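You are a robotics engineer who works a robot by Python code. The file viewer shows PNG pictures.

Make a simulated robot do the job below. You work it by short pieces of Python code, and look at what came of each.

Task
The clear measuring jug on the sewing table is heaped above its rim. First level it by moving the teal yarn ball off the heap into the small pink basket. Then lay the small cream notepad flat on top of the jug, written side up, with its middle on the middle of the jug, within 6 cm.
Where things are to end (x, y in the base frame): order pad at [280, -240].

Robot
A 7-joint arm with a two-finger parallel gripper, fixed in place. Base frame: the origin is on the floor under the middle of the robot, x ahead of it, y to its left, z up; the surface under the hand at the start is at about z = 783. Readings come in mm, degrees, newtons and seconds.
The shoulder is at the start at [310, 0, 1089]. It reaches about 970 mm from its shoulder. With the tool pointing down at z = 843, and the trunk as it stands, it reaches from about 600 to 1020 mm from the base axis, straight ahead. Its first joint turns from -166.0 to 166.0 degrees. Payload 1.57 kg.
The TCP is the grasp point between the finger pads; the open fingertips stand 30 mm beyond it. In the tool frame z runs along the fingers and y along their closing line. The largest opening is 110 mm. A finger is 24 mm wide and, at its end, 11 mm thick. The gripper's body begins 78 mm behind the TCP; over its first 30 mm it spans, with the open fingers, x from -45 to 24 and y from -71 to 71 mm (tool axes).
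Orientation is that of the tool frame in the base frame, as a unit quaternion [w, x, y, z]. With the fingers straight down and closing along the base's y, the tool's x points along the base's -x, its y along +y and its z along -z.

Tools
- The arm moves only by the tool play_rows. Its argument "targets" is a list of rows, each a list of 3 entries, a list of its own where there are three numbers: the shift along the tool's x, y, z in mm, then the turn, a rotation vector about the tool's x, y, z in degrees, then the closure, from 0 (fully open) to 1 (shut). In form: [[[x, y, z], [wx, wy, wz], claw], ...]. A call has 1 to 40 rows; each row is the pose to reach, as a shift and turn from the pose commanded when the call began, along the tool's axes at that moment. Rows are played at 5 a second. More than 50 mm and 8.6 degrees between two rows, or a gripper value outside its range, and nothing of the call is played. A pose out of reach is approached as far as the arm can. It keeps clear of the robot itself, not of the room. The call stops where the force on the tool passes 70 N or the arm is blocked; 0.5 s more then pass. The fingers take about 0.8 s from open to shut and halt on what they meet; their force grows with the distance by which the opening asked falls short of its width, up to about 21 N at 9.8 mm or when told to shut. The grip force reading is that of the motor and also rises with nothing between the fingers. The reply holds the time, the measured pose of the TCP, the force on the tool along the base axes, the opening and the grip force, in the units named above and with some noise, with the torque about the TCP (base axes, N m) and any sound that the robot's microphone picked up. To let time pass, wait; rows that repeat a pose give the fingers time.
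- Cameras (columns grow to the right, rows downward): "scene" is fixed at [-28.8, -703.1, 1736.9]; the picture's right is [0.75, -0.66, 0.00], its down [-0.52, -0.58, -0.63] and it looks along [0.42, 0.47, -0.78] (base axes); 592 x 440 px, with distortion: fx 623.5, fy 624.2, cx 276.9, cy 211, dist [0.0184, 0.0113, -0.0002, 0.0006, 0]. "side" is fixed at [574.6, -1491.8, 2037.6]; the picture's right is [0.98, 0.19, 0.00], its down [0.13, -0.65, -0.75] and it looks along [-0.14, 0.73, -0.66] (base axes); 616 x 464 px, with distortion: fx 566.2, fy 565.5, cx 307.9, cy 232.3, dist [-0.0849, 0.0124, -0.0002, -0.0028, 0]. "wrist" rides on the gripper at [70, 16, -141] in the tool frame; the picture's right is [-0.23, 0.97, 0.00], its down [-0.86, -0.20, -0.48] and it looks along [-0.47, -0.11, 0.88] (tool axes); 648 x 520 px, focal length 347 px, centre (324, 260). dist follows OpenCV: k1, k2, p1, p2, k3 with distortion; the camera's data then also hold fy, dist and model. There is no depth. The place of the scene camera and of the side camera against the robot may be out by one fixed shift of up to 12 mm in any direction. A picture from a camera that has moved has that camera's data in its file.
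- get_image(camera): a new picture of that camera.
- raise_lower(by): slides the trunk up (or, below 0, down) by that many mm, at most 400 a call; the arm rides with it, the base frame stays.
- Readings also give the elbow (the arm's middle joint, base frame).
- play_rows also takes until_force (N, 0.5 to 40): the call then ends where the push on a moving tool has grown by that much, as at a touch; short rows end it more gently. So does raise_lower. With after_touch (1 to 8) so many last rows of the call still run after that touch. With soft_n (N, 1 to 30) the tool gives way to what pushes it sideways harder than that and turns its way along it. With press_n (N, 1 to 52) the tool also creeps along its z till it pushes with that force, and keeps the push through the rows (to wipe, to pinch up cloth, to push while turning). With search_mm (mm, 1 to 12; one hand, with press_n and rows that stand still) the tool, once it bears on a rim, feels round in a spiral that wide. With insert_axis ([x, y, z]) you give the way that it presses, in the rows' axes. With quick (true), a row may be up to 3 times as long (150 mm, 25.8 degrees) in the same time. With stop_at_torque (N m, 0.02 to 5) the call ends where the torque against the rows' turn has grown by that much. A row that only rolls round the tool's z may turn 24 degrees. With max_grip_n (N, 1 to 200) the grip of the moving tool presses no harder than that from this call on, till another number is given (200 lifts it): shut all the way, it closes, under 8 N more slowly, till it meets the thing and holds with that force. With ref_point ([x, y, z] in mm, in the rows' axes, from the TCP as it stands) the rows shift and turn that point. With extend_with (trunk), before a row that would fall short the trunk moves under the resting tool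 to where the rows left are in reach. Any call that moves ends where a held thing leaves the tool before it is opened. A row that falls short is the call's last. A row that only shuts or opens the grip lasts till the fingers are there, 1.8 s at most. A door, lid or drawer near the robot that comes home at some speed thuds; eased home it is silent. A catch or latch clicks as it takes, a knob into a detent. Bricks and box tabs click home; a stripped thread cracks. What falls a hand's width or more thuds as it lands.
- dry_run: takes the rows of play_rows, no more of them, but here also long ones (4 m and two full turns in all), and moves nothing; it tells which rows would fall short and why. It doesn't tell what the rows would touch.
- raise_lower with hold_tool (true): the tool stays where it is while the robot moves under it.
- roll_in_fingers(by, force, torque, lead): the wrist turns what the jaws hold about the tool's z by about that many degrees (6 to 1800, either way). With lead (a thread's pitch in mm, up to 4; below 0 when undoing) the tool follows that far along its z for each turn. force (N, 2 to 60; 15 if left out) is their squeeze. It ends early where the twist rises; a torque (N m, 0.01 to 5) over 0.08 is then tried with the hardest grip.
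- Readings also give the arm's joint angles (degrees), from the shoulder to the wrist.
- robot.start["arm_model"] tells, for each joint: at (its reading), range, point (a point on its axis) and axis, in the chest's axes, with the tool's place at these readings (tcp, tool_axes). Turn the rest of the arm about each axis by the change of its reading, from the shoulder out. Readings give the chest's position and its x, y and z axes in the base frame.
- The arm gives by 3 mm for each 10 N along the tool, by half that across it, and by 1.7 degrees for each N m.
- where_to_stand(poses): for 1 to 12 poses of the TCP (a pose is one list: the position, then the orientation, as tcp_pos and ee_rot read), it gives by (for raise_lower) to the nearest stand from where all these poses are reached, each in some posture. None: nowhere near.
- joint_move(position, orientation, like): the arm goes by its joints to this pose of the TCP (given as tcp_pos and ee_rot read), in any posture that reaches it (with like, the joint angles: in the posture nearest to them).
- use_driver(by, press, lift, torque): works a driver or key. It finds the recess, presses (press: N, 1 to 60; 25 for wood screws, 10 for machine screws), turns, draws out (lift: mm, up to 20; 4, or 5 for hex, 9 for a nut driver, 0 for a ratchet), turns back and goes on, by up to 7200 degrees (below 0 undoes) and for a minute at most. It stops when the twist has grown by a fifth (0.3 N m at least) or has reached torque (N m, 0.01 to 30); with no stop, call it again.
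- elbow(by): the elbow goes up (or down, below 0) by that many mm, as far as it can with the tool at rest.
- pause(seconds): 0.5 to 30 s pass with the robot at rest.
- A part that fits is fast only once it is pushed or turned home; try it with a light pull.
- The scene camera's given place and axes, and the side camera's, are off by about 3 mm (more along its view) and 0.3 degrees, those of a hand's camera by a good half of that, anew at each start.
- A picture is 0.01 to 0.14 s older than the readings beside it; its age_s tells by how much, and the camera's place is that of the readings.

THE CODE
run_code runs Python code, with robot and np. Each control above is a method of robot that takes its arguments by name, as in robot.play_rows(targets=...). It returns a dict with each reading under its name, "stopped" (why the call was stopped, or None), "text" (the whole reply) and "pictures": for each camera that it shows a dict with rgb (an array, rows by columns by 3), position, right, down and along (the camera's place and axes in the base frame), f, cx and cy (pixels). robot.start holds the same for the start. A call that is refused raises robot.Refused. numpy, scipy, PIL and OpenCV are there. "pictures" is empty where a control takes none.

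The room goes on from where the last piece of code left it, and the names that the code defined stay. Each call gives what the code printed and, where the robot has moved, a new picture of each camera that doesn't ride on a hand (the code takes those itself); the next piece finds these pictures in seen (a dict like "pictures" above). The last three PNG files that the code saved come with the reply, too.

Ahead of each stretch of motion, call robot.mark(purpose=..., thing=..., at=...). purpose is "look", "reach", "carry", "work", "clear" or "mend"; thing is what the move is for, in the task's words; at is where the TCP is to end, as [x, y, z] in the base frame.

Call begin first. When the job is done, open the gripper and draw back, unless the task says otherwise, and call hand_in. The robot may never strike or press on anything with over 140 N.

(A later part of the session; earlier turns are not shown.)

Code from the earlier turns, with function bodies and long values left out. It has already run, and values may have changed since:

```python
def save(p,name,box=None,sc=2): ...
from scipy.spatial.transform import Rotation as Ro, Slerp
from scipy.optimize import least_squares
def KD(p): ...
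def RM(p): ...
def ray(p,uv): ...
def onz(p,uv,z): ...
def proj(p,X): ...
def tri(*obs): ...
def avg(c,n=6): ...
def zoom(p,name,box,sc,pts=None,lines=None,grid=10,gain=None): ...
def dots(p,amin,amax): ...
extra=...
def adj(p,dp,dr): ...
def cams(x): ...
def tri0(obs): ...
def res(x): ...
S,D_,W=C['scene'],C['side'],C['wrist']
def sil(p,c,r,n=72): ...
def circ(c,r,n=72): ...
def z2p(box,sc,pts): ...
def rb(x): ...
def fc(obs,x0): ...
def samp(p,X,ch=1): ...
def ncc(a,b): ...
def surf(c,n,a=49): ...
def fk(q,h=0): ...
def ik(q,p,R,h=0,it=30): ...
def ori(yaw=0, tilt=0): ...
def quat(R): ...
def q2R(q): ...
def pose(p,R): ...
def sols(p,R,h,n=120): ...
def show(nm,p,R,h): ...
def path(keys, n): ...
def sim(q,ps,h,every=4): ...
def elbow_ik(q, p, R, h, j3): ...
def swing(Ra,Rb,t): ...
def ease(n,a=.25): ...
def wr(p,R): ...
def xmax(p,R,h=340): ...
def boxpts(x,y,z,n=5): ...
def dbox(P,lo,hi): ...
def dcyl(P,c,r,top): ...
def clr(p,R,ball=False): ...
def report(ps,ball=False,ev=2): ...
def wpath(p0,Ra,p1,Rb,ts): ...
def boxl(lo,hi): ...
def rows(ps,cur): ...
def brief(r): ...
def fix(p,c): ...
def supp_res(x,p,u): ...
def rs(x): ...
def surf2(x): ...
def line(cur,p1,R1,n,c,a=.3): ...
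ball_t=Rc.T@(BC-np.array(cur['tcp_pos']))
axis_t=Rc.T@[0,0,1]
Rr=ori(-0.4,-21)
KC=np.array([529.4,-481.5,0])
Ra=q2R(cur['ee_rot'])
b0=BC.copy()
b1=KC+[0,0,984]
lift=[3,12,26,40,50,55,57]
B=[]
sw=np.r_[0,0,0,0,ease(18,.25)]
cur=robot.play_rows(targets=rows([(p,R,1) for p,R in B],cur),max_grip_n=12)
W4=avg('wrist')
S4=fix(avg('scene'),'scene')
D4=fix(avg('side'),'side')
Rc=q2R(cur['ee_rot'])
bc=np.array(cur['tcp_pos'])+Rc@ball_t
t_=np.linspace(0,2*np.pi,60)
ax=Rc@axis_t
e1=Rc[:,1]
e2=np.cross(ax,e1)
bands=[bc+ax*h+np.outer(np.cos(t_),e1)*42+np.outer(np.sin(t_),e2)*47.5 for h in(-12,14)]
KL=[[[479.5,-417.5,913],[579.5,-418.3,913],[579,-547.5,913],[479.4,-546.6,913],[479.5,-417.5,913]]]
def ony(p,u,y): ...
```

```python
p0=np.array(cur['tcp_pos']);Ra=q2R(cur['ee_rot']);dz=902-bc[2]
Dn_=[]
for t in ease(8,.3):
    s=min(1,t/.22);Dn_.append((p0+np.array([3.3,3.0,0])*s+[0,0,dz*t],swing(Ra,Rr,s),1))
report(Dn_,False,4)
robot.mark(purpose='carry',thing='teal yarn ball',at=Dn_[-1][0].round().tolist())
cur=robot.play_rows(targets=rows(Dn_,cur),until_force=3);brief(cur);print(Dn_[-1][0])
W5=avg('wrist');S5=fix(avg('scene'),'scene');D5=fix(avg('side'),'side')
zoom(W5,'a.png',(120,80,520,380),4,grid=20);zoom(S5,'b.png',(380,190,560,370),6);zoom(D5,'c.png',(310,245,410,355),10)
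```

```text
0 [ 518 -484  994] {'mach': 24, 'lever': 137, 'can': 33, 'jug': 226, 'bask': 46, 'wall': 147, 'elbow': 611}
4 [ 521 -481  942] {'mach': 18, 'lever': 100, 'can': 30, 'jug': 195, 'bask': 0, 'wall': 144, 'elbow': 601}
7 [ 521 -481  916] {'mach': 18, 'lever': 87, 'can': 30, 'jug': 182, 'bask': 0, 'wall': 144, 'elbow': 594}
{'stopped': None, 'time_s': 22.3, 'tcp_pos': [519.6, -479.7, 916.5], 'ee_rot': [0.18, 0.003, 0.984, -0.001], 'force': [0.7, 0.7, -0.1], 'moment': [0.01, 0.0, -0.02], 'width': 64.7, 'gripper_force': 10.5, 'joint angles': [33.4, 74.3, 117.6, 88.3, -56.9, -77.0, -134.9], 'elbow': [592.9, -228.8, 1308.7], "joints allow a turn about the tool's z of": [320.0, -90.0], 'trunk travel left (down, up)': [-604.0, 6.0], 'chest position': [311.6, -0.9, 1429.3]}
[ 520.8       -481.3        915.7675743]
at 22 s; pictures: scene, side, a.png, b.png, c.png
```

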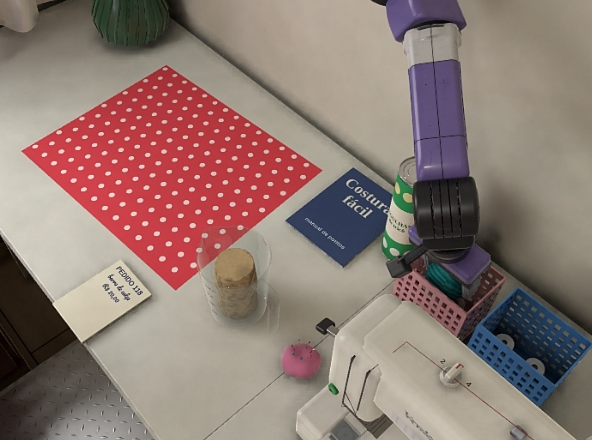

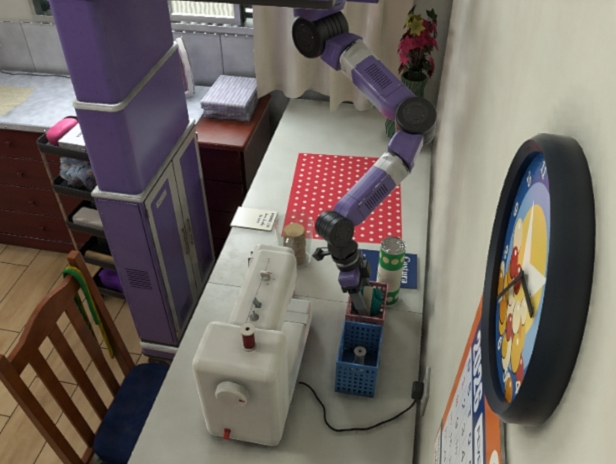

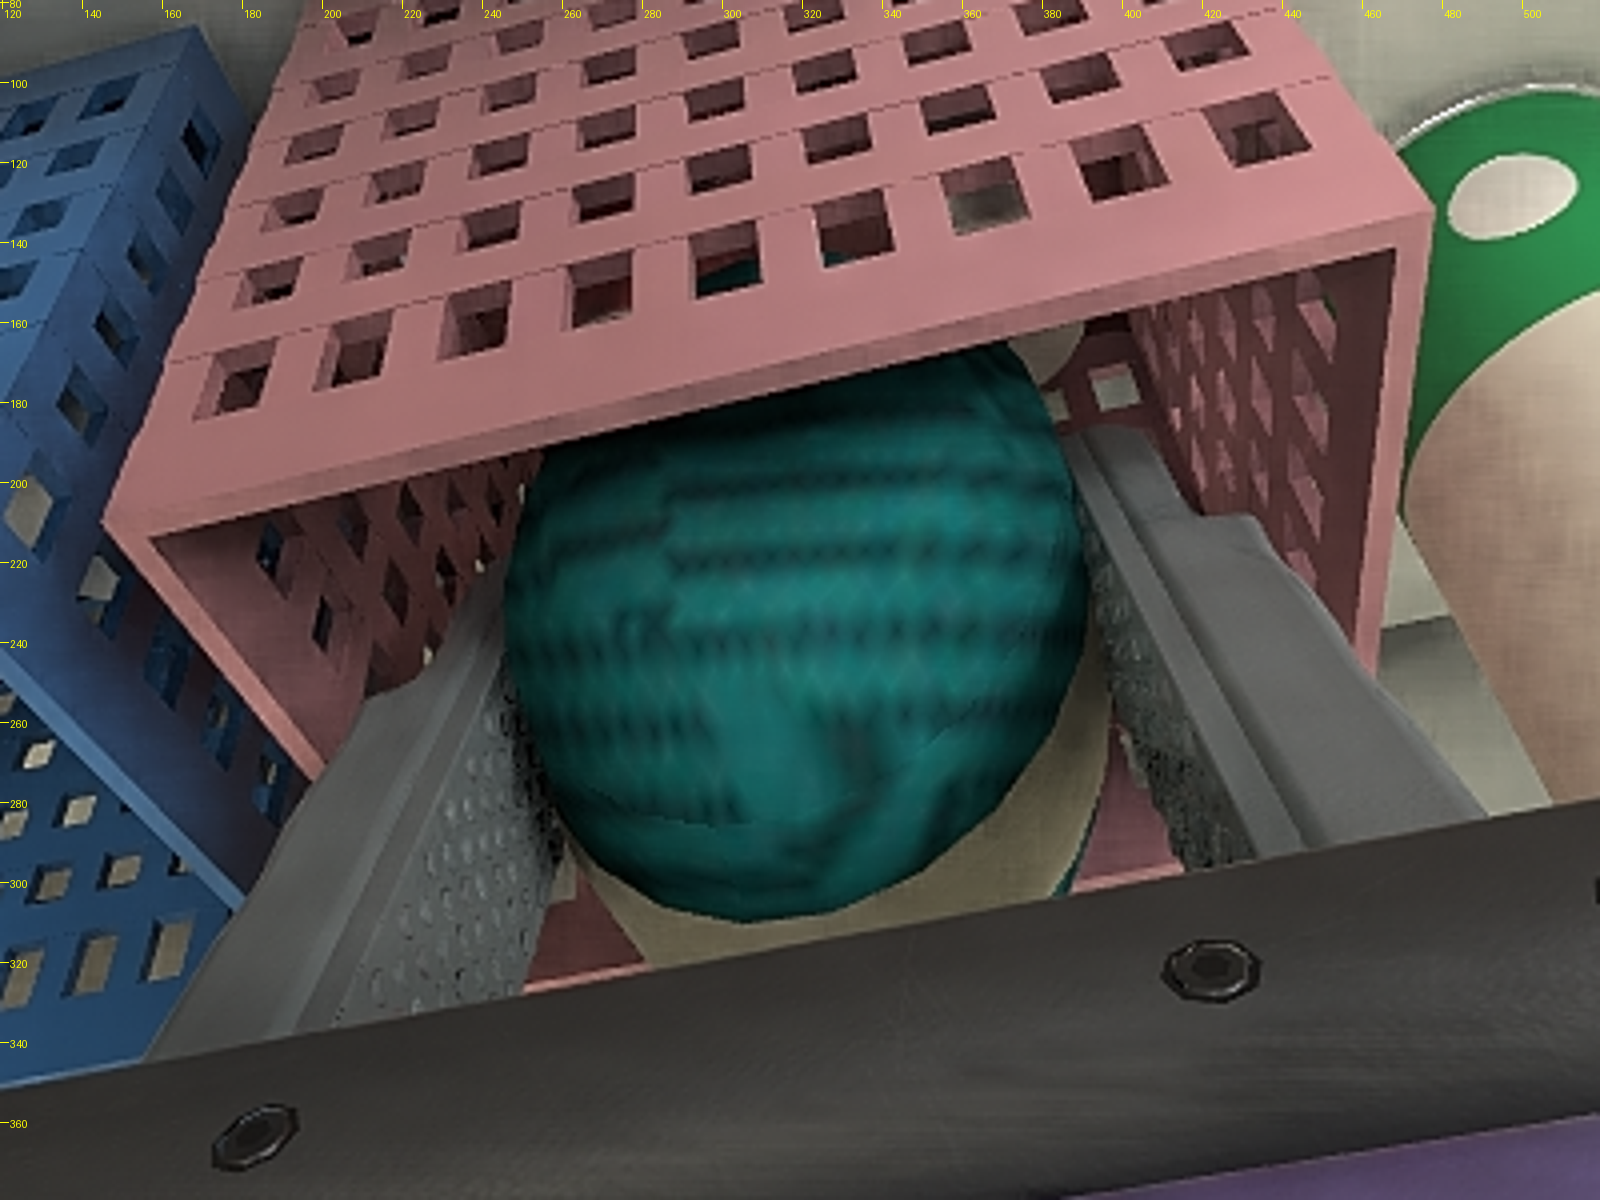

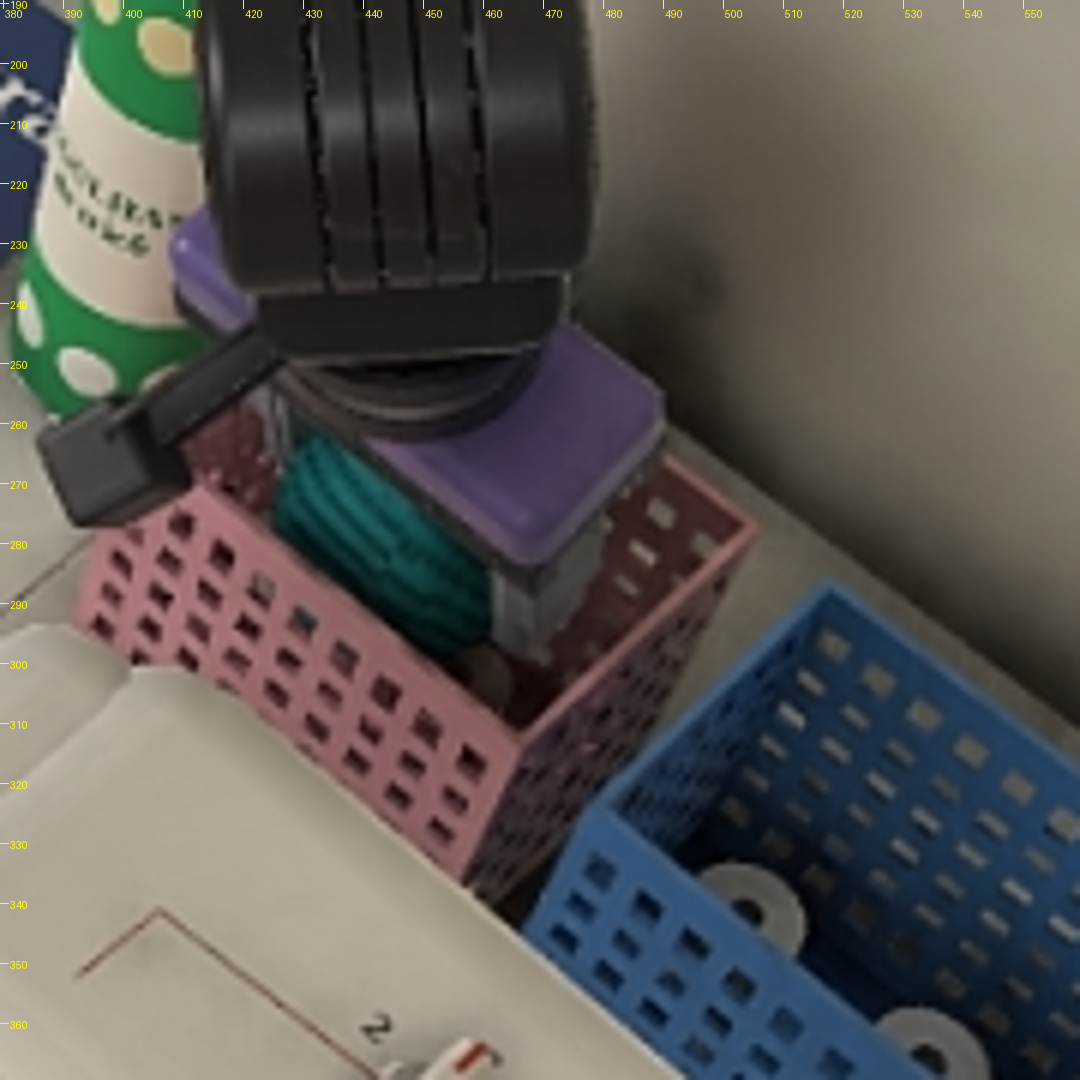

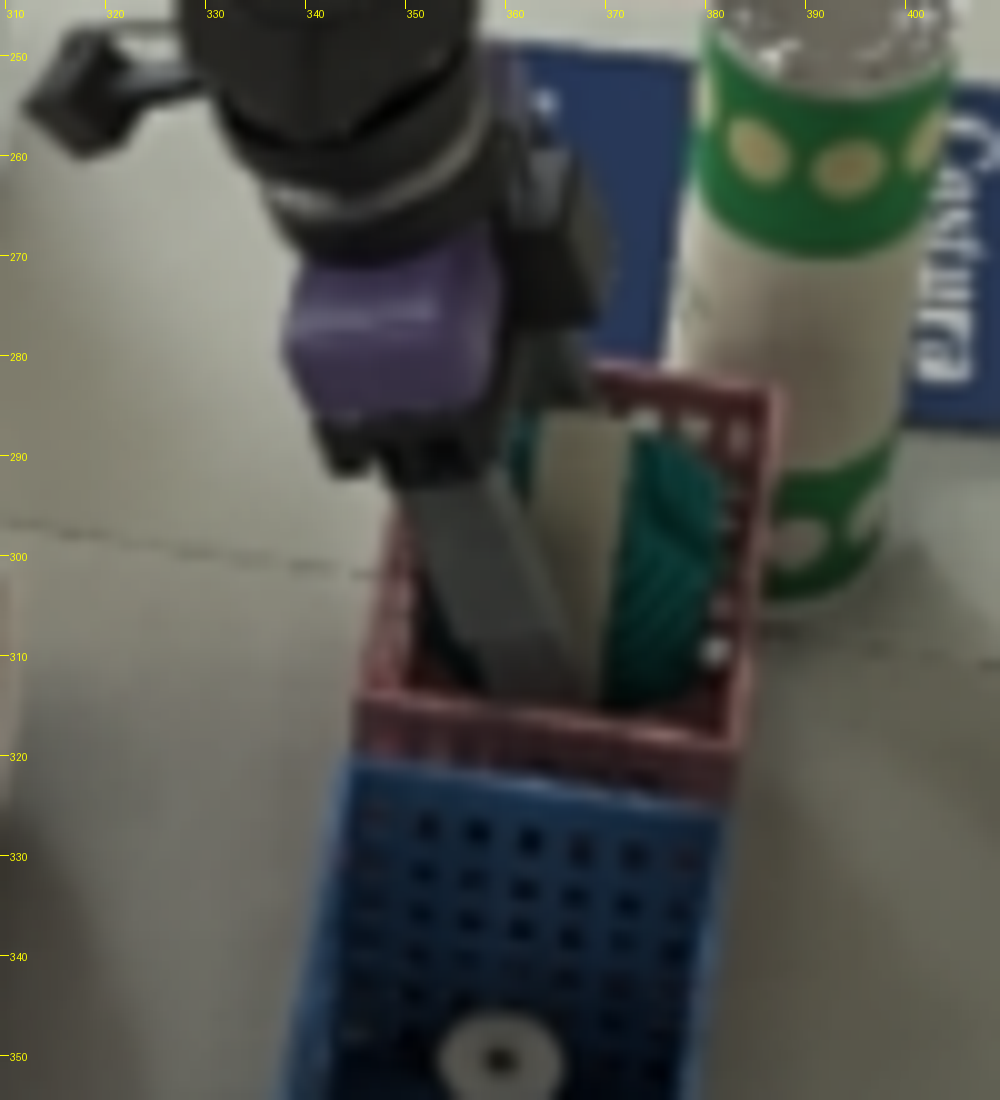

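```python
p0=np.array(cur['tcp_pos']);Ra=q2R(cur['ee_rot'])
cs=[Ra.T@(onz(W5,u,913)-p0) for u in z2p((120,80),4,[(147,538),(1397,248)])];print(cs)
dy=float(np.clip((cs[0][1]+cs[1][1])/2+.5,-2,2));print(dy)
robot.mark(purpose='clear',thing='teal yarn ball',at=p0.round().tolist())
cur=robot.play_rows(targets=[[[0,dy,0],[0,0,0],1-w/110] for w in(72,80,87,93,99,99,99)]);brief(cur)
W6=avg('wrist');S6=fix(avg('scene'),'scene')
zoom(W6,'a.png',(120,80,520,380),4,grid=20);zoom(S6,'b.png',(380,190,560,370),6)
```

```text
[array([ 33.71786744, -63.03847008,  -8.96082177]), array([33.5397249 , 61.02062458, -9.01110493])]
-0.5089227495765627
{'stopped': None, 'time_s': 24.4, 'tcp_pos': [519.0, -481.8, 915.7], 'ee_rot': [0.181, 0.003, 0.983, -0.002], 'force': [-0.3, -0.2, -0.1], 'mean force': [-0.01, 0.27, 0.26], 'moment': [-0.02, 0.0, 0.04], 'width': 99.3, 'gripper_force': 0.1, 'joint angles': [33.4, 74.1, 117.6, 88.2, -56.6, -77.1, -135.1], 'elbow': [594.7, -231.7, 1307.5], "joints allow a turn about the tool's z of": [310.0, -90.0], 'trunk travel left (down, up)': [-604.0, 6.0], 'chest position': [311.5, -0.9, 1429.3]}
at 24 s; pictures: scene, side, a.png, b.png
```

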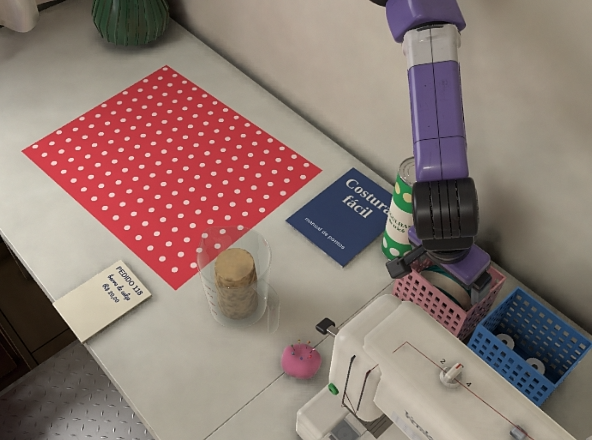

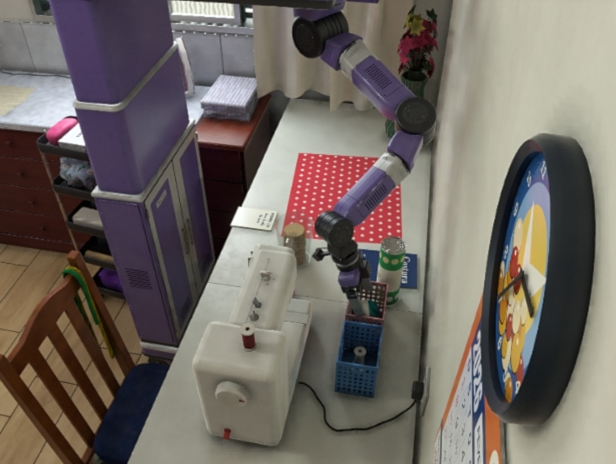

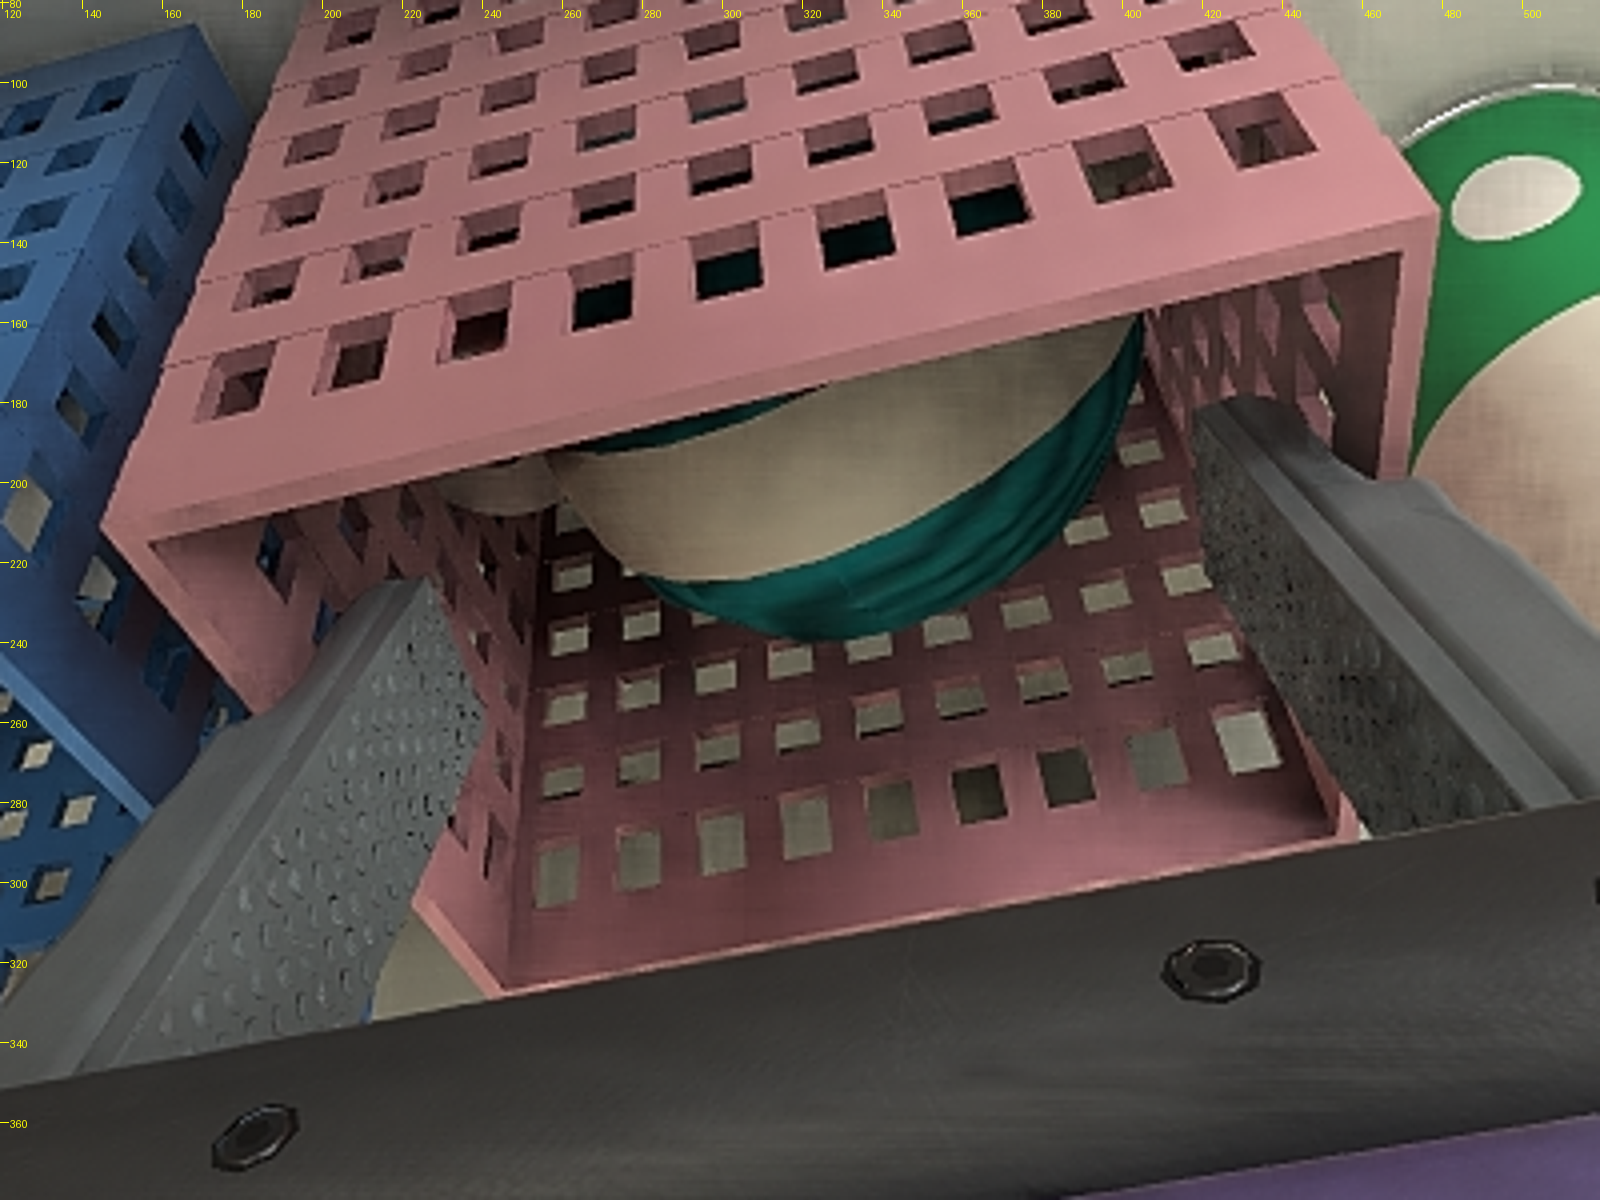

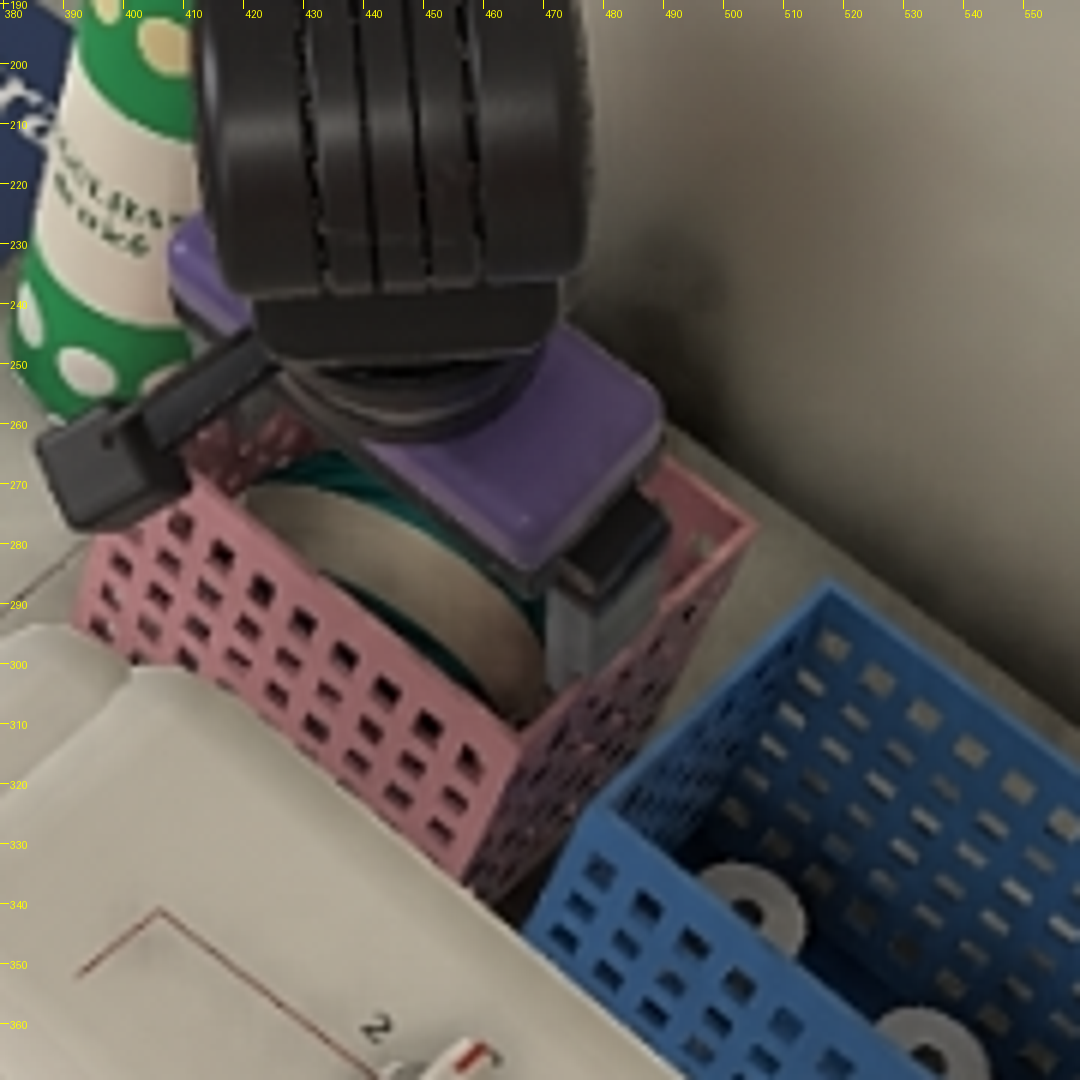

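```python
L=[circ([530.6,-506,843],15),circ([530.6,-451.5,843],15),circ([530.6,-528,843],15),circ([530.6,-434,843],15)]
W6=avg('wrist',10)
zoom(W6,'a.png',(190,90,450,260),6,lines=L,grid=20,gain=(0,1.7))
zoom(W5,'b.png',(190,90,450,260),6,lines=L,grid=20,gain=(0,1.7))
D6=fix(avg('side'),'side');zoom(D6,'c.png',(330,265,400,335),15,gain=(0,1.8))
oW6=z2p((120,80),4,[(550,470),(580,530),(640,580),(740,625),(830,638),(950,605),(1060,510),(1125,400),(1143,320)])
oS6=z2p((380,190),6,[(245,495),(290,462),(340,450)])
def rb2(x):return [np.linalg.norm(np.cross(x[:3]-ray(p,u)[0],ray(p,u)[1]))-48.5 for p,o in((S6,oS6),(W6,oW6)) for u in o]
s2=least_squares(rb2,[529,-482,870]);print(s2.x,s2.fun.round(1))
```

```text
[ 534.04324908 -476.12900868  830.25063907] [-1.4 -0.9 -1.6 -0.5  0.9  0.2 -0.1  0.4  0.1 -0.3  1.5  2.6]
at 24 s; pictures: a.png, b.png, c.png
```

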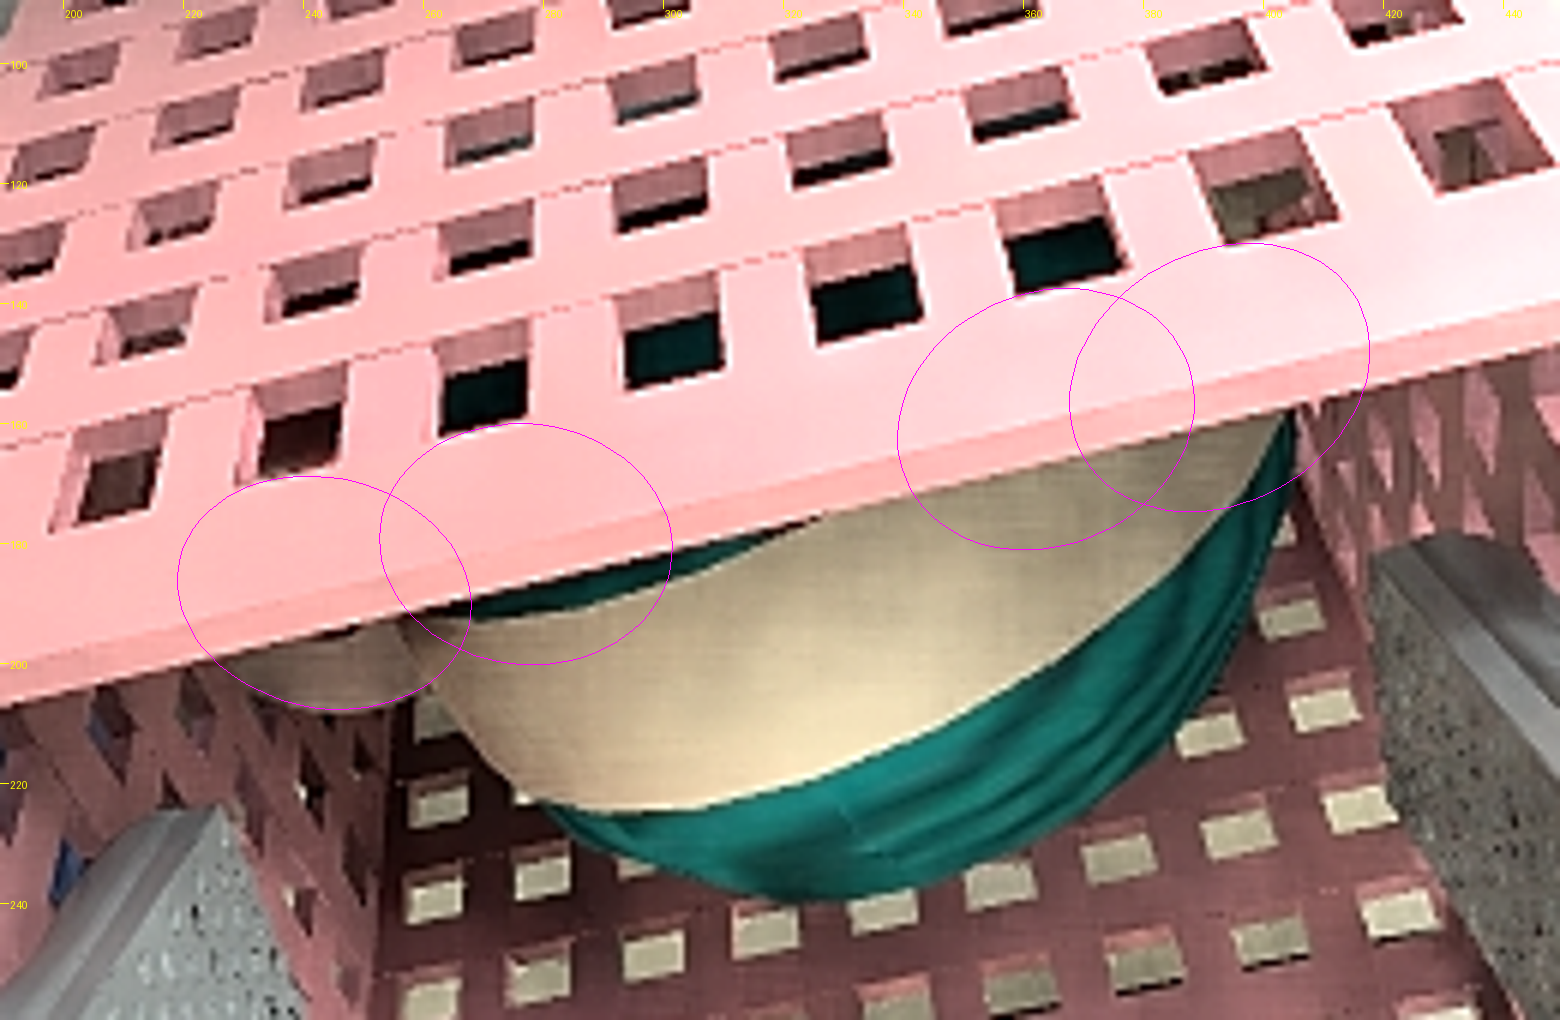

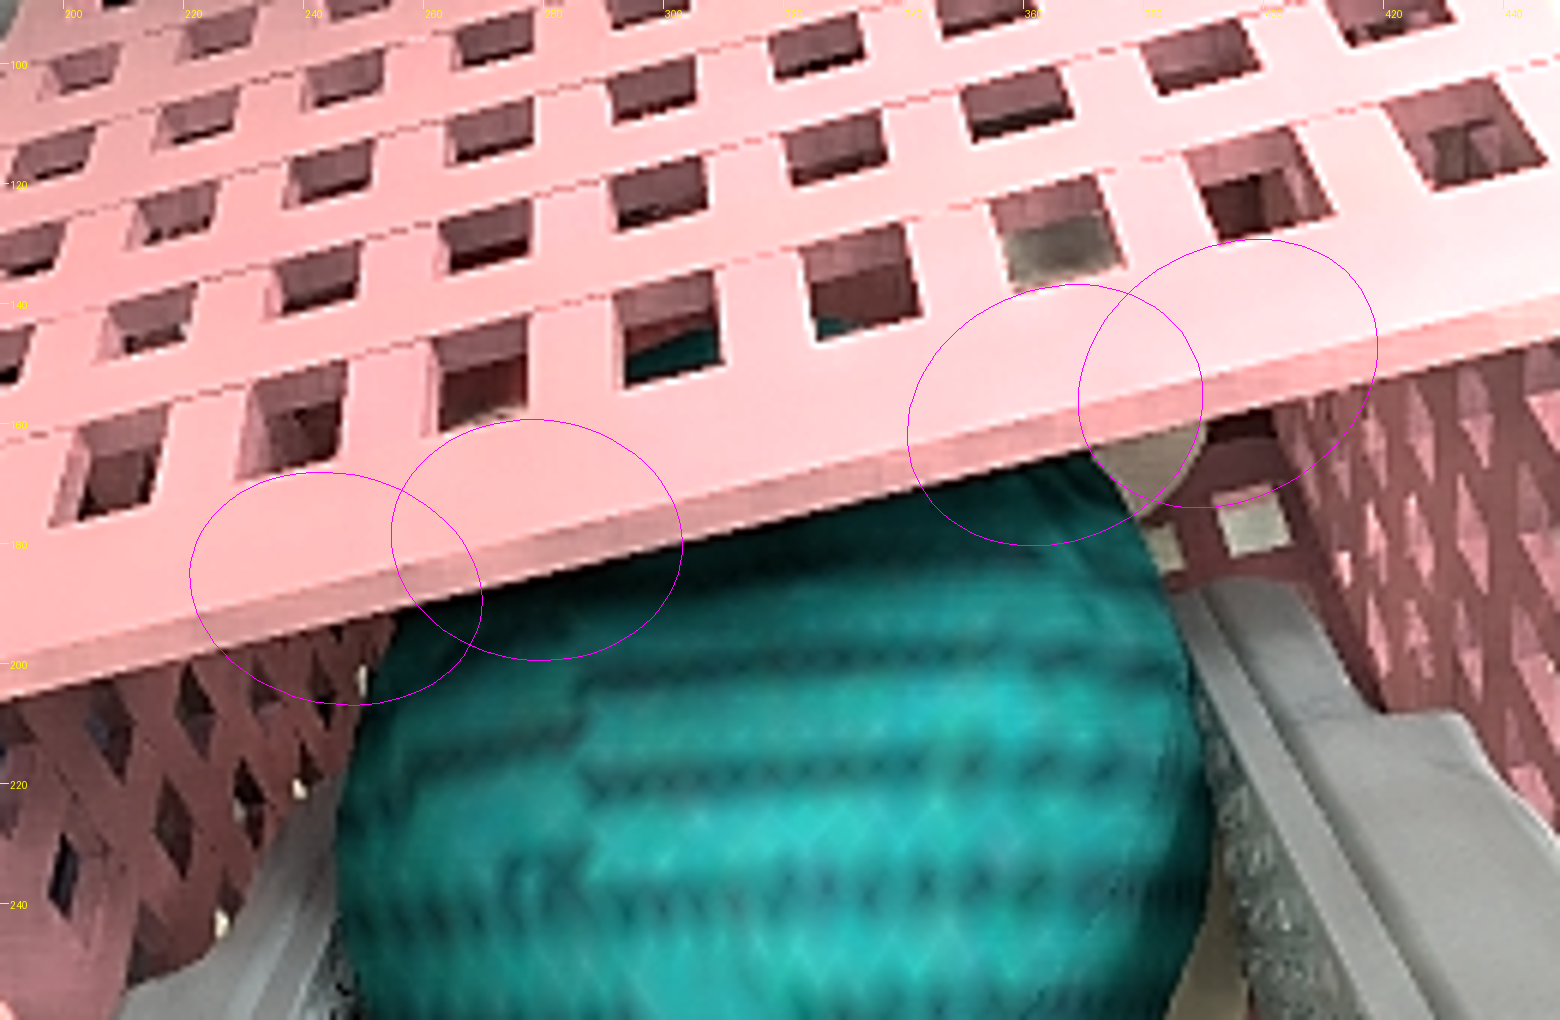

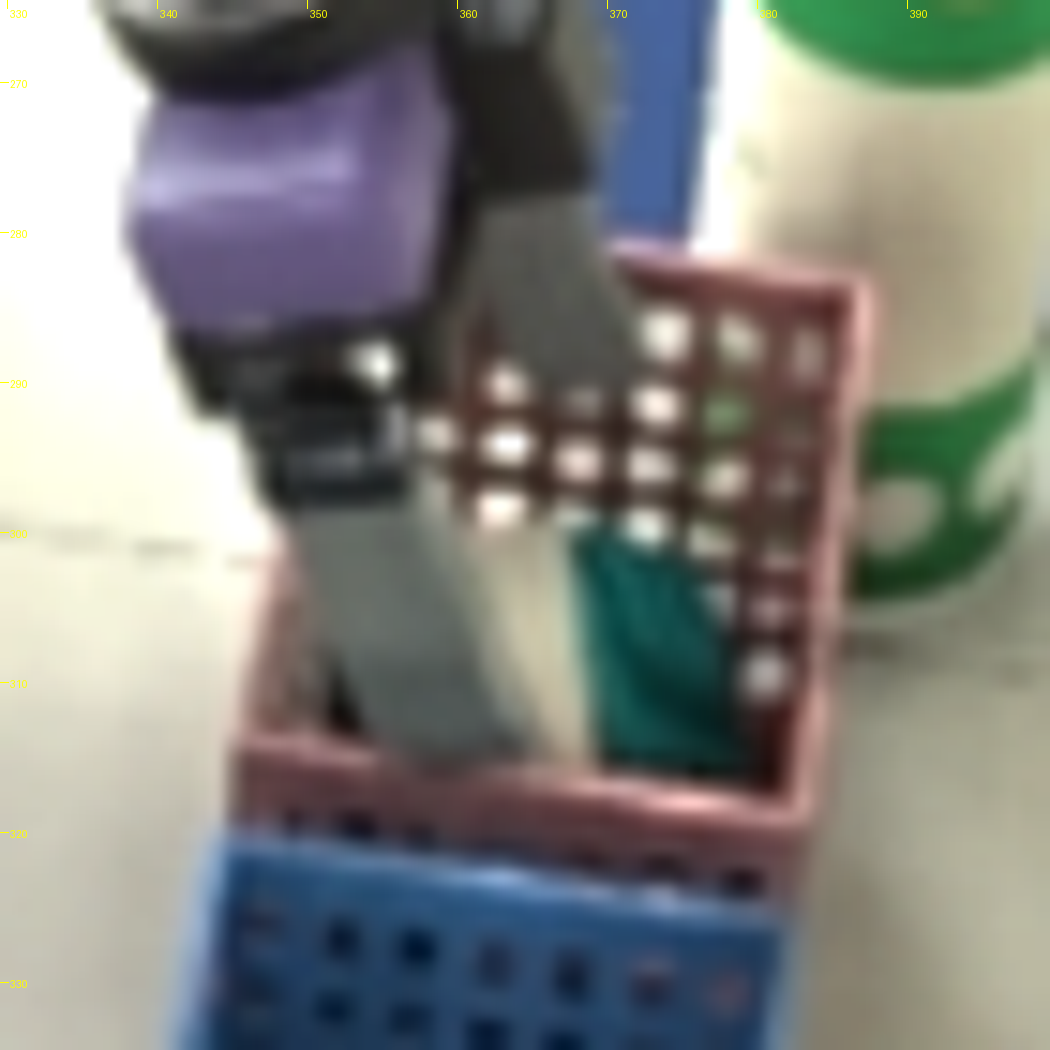

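```python
p0=np.array(cur['tcp_pos']);Ra=q2R(cur['ee_rot'])
def rollz(R,a):return R@Ro.from_euler('z',a,degrees=True).as_matrix()
zs_=[3,12,27,44,58,69,77,83,87,90,92,93,94];ro=[0,0,0,0,3,9,17,25,33,41,49,55,58]
E=[]
for z,a in zip(zs_,ro):
    E.append((p0+np.array([-14*a/58,14*a/58,z]),rollz(Ra,a),0.1 if z<55 else 0))
report(E,False,1);sim(np.array(cur['joint angles']),[(p,R) for p,R,c in E],340)
print(E[-1][0]+E[-1][1]@[70,16,-141])
```

```text
0 [ 519 -482  919] {'mach': 17, 'lever': 87, 'can': 31, 'jug': 183, 'bask': 0, 'wall': 146, 'elbow': 594}
1 [ 519 -482  928] {'mach': 17, 'lever': 91, 'can': 31, 'jug': 187, 'bask': 0, 'wall': 146, 'elbow': 597}
2 [ 519 -482  943] {'mach': 17, 'lever': 100, 'can': 31, 'jug': 195, 'bask': 0, 'wall': 146, 'elbow': 601}
3 [ 519 -482  960] {'mach': 17, 'lever': 112, 'can': 31, 'jug': 204, 'bask': 13, 'wall': 146, 'elbow': 606}
4 [ 518 -481  974] {'mach': 19, 'lever': 122, 'can': 30, 'jug': 210, 'bask': 26, 'wall': 143, 'elbow': 609}
5 [ 517 -480  985] {'mach': 22, 'lever': 130, 'can': 28, 'jug': 212, 'bask': 34, 'wall': 138, 'elbow': 612}
6 [ 515 -478  993] {'mach': 30, 'lever': 137, 'can': 27, 'jug': 214, 'bask': 39, 'wall': 131, 'elbow': 614}
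7 [ 513 -476  999] {'mach': 44, 'lever': 145, 'can': 27, 'jug': 217, 'bask': 42, 'wall': 125, 'elbow': 615}
8 [ 511 -474 1003] {'mach': 57, 'lever': 152, 'can': 25, 'jug': 221, 'bask': 43, 'wall': 120, 'elbow': 616}
9 [ 509 -472 1006] {'mach': 50, 'lever': 146, 'can': 25, 'jug': 224, 'bask': 45, 'wall': 115, 'elbow': 617}
10 [ 507 -470 1008] {'mach': 44, 'lever': 140, 'can': 27, 'jug': 224, 'bask': 47, 'wall': 112, 'elbow': 617}
11 [ 506 -469 1009] {'mach': 41, 'lever': 136, 'can': 29, 'jug': 226, 'bask': 49, 'wall': 110, 'elbow': 618}
12 [ 505 -468 1010] {'mach': 39, 'lever': 135, 'can': 31, 'jug': 227, 'bask': 50, 'wall': 109, 'elbow': 618}
3 [ 519 -482  960] [  32   78  115   93  -59  -80 -135] el [ 605 -226 1333] wr [ 432 -481 1187] 0.0
7 [ 513 -476  999] [  32   84  116   99  -65  -80 -114] el [ 611 -231 1375] wr [ 426 -475 1226] 0.0
11 [ 506 -469 1009] [ 33  89 119 101 -68 -77 -87] el [ 609 -238 1402] wr [ 419 -467 1236] 0.0
12 [ 505 -468 1010] [ 34  89 120 102 -68 -77 -84] el [ 609 -239 1404] wr [ 418 -467 1237] 0.0
[ 433.24775532 -399.1296535  1132.87872745]
at 24 s; pictures: none, as the robot has not moved
```

```python
robot.mark(purpose='clear',thing='teal yarn ball',at=E[-1][0].round().tolist())
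cur=robot.play_rows(targets=rows(E,cur));brief(cur)
W7=avg('wrist',10);S7=fix(avg('scene',10),'scene');D7=fix(avg('side',10),'side')
zoom(W7,'a.png',(140,30,480,300),4,grid=20,gain=(0,1.4));zoom(S7,'b.png',(388,220,514,346),9,gain=(0,1.5));zoom(D7,'c.png',(330,265,400,335),13,gain=(0,1.8))
```

```text
{'stopped': None, 'time_s': 27.5, 'tcp_pos': [506.1, -466.2, 1009.4], 'ee_rot': [0.158, 0.481, 0.858, 0.088], 'force': [0.0, -0.6, 0.3], 'moment': [-0.02, -0.03, -0.04], 'width': 109.9, 'gripper_force': 0.1, 'joint angles': [33.6, 89.8, 119.7, 101.8, -68.7, -77.0, -84.0], 'elbow': [610.2, -238.4, 1409.6], "joints allow a turn about the tool's z of": [260.0, -120.0], 'trunk travel left (down, up)': [-604.0, 6.0], 'chest position': [311.9, 0.2, 1425.7]}
at 27 s; pictures: scene, side, a.png, b.png, c.png
```

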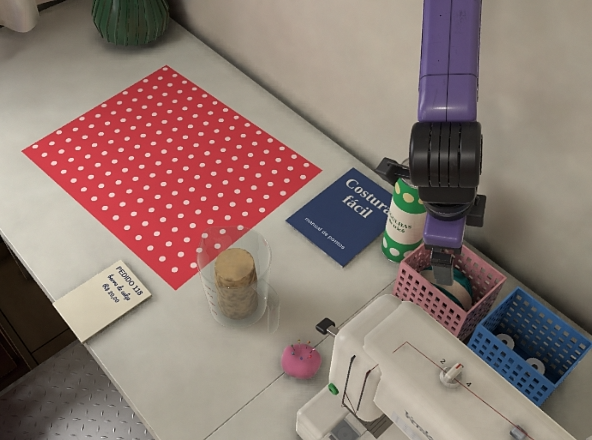

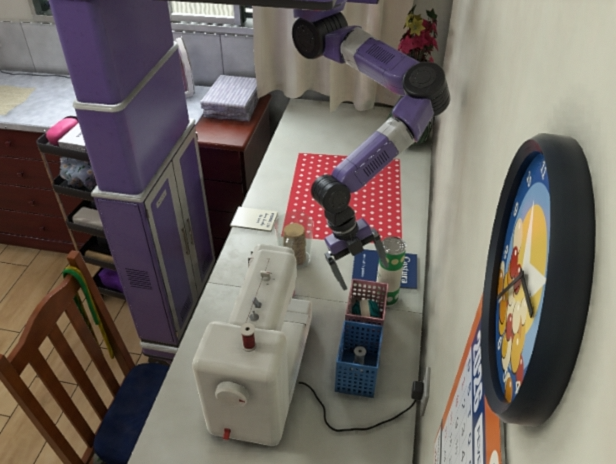

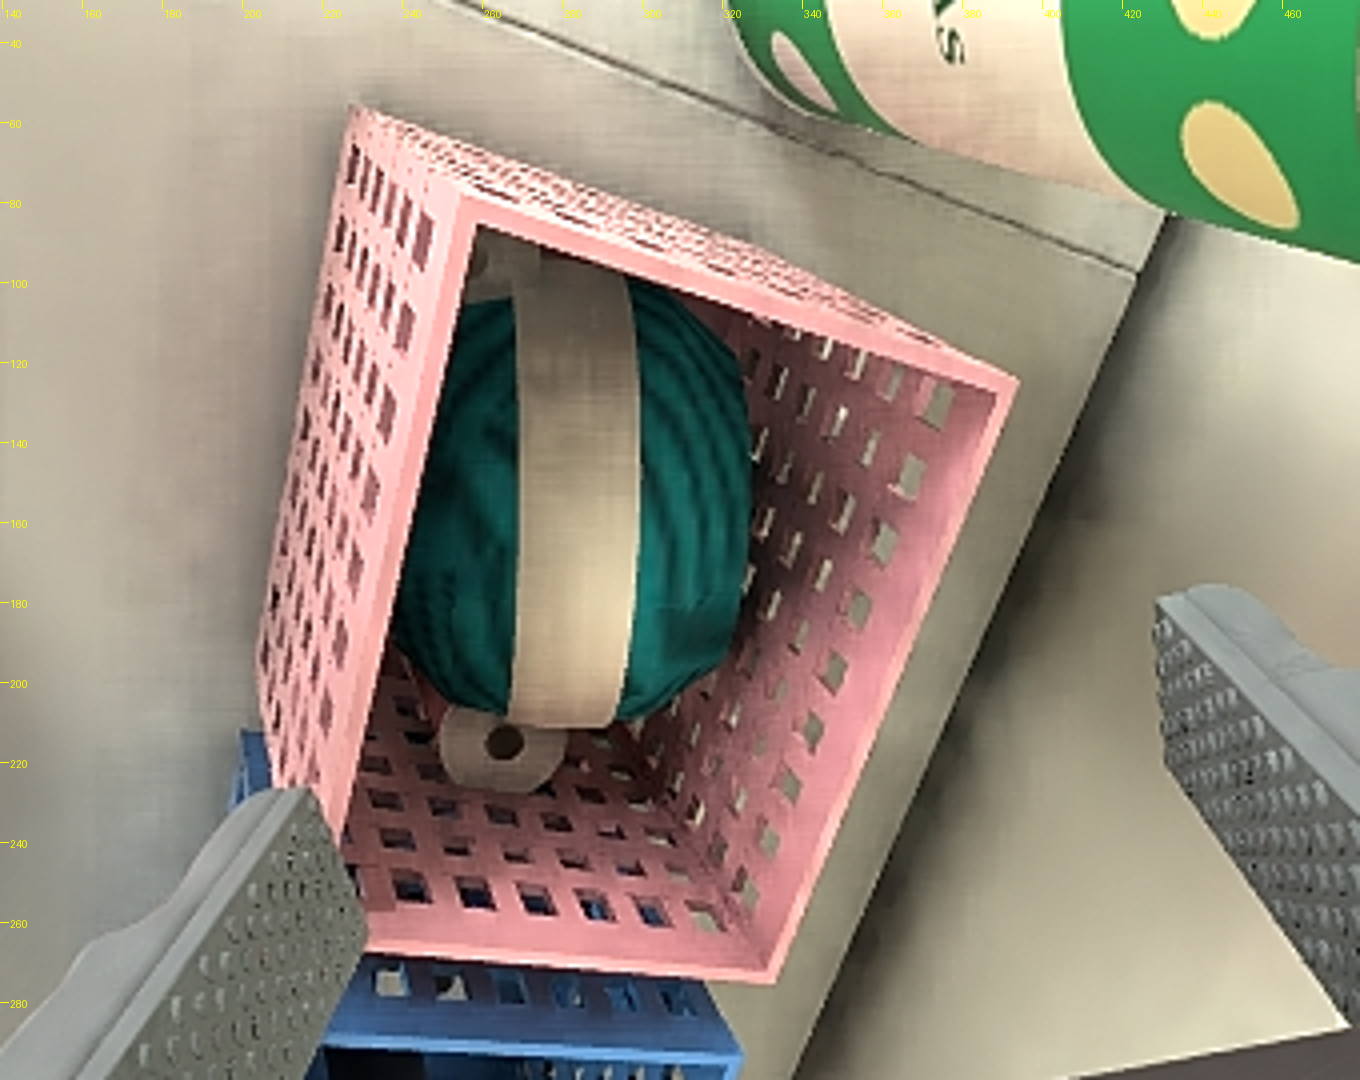

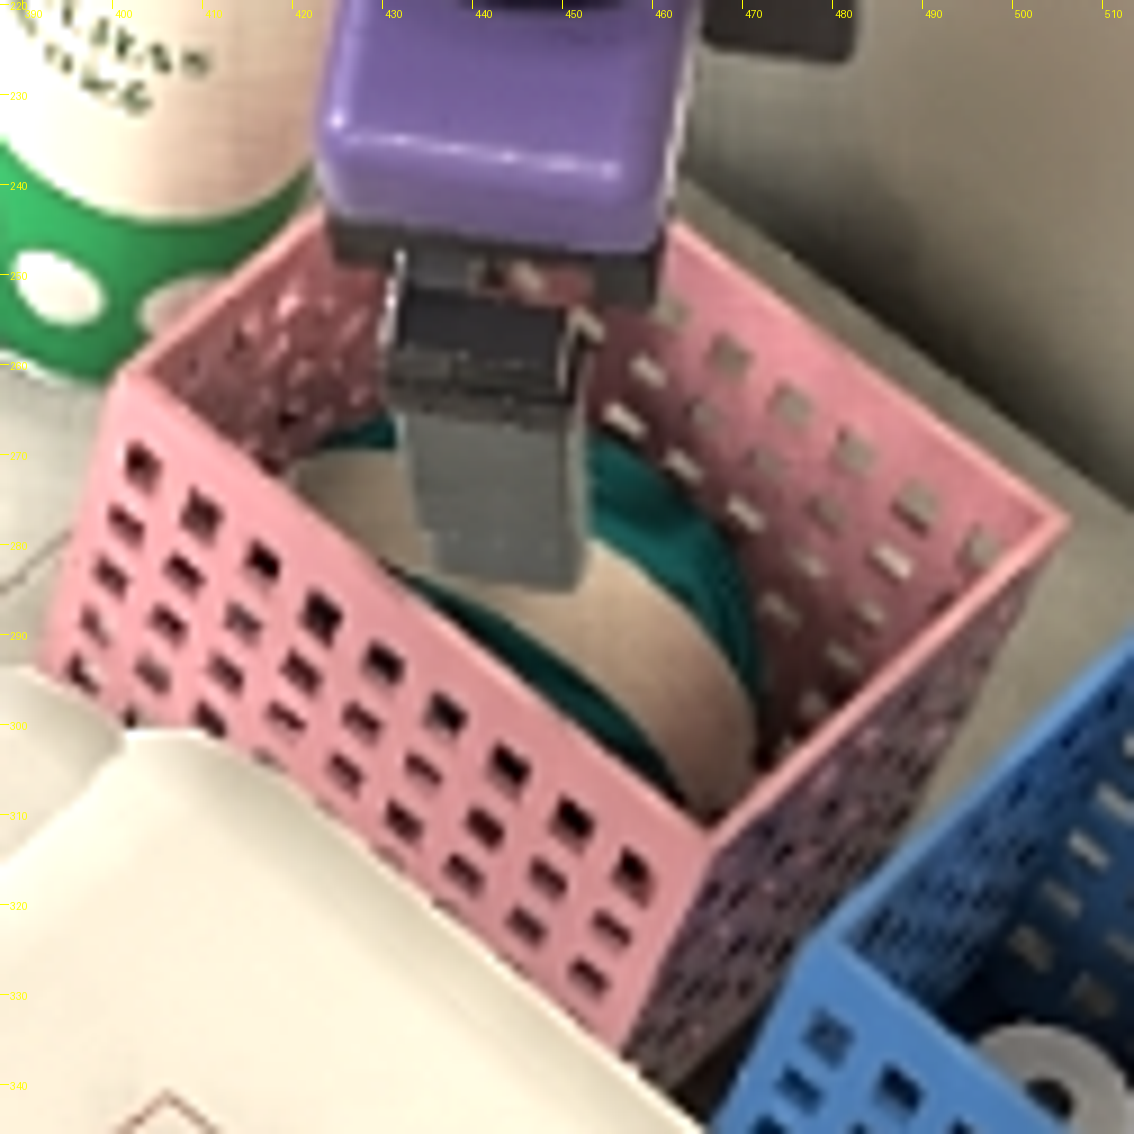

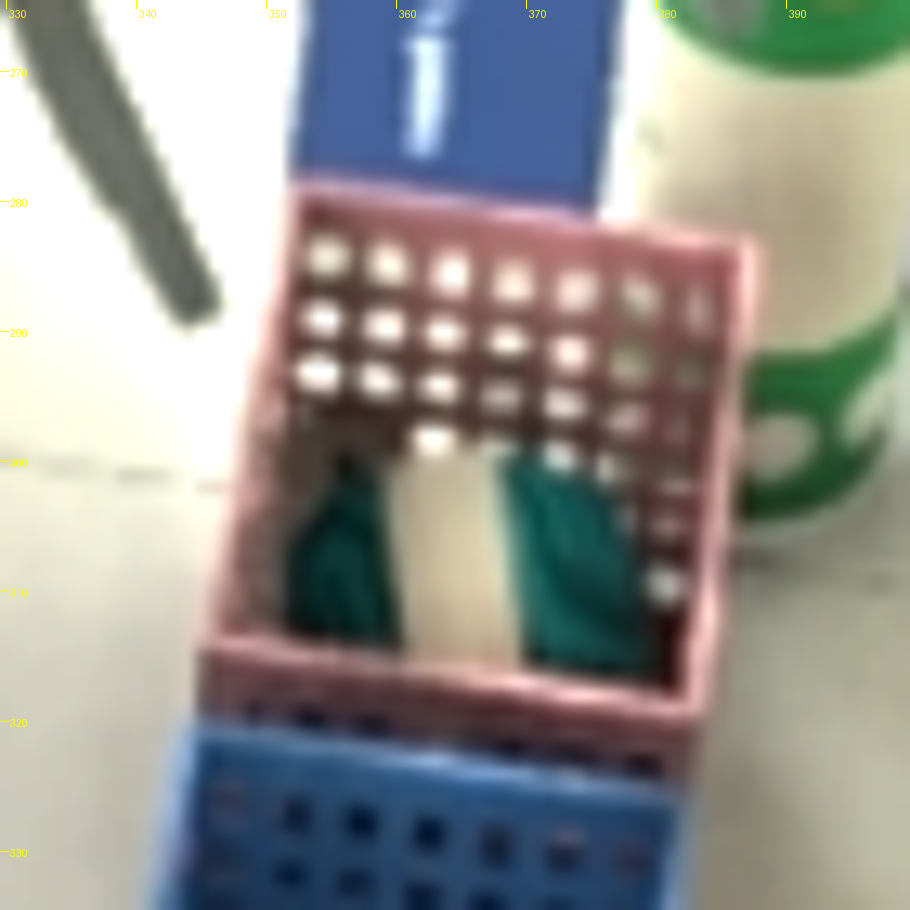

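```python
h1,h2=z2p((140,30),4,[(470,262),(505,743)])
a1,a2=onz(W7,h1,843),onz(W7,h2,843);print(a1,a2,np.linalg.norm(a1-[530.6,-451.5,843]),np.linalg.norm(a2-[530.6,-506,843]))
print(tri((W7,h1),(D7,z2p((330,265),13,[(345,463)])[0])))
zoom(W7,'a.png',(225,65,305,125),14,pts=circ(a1,15,24),gain=(0,2))
zoom(W7,'b.png',(225,185,305,245),14,pts=np.vstack([circ(a2,15,24),circ(a2-[0,0,56],15,24)]),gain=(0,2))
zoom(D7,'c.png',(340,285,380,320),24,pts=circ(a1-[1.2,1.2,0],15,24),gain=(0,2.5))
```

```text
[ 500.57415276 -432.21975893  843.        ] [ 532.33878976 -531.04498917  843.        ] 35.6830379626325 25.105275785639165
(array([ 499. , -432.5,  843.9]), [1.4, 1.4])
at 27 s; pictures: a.png, b.png, c.png
```

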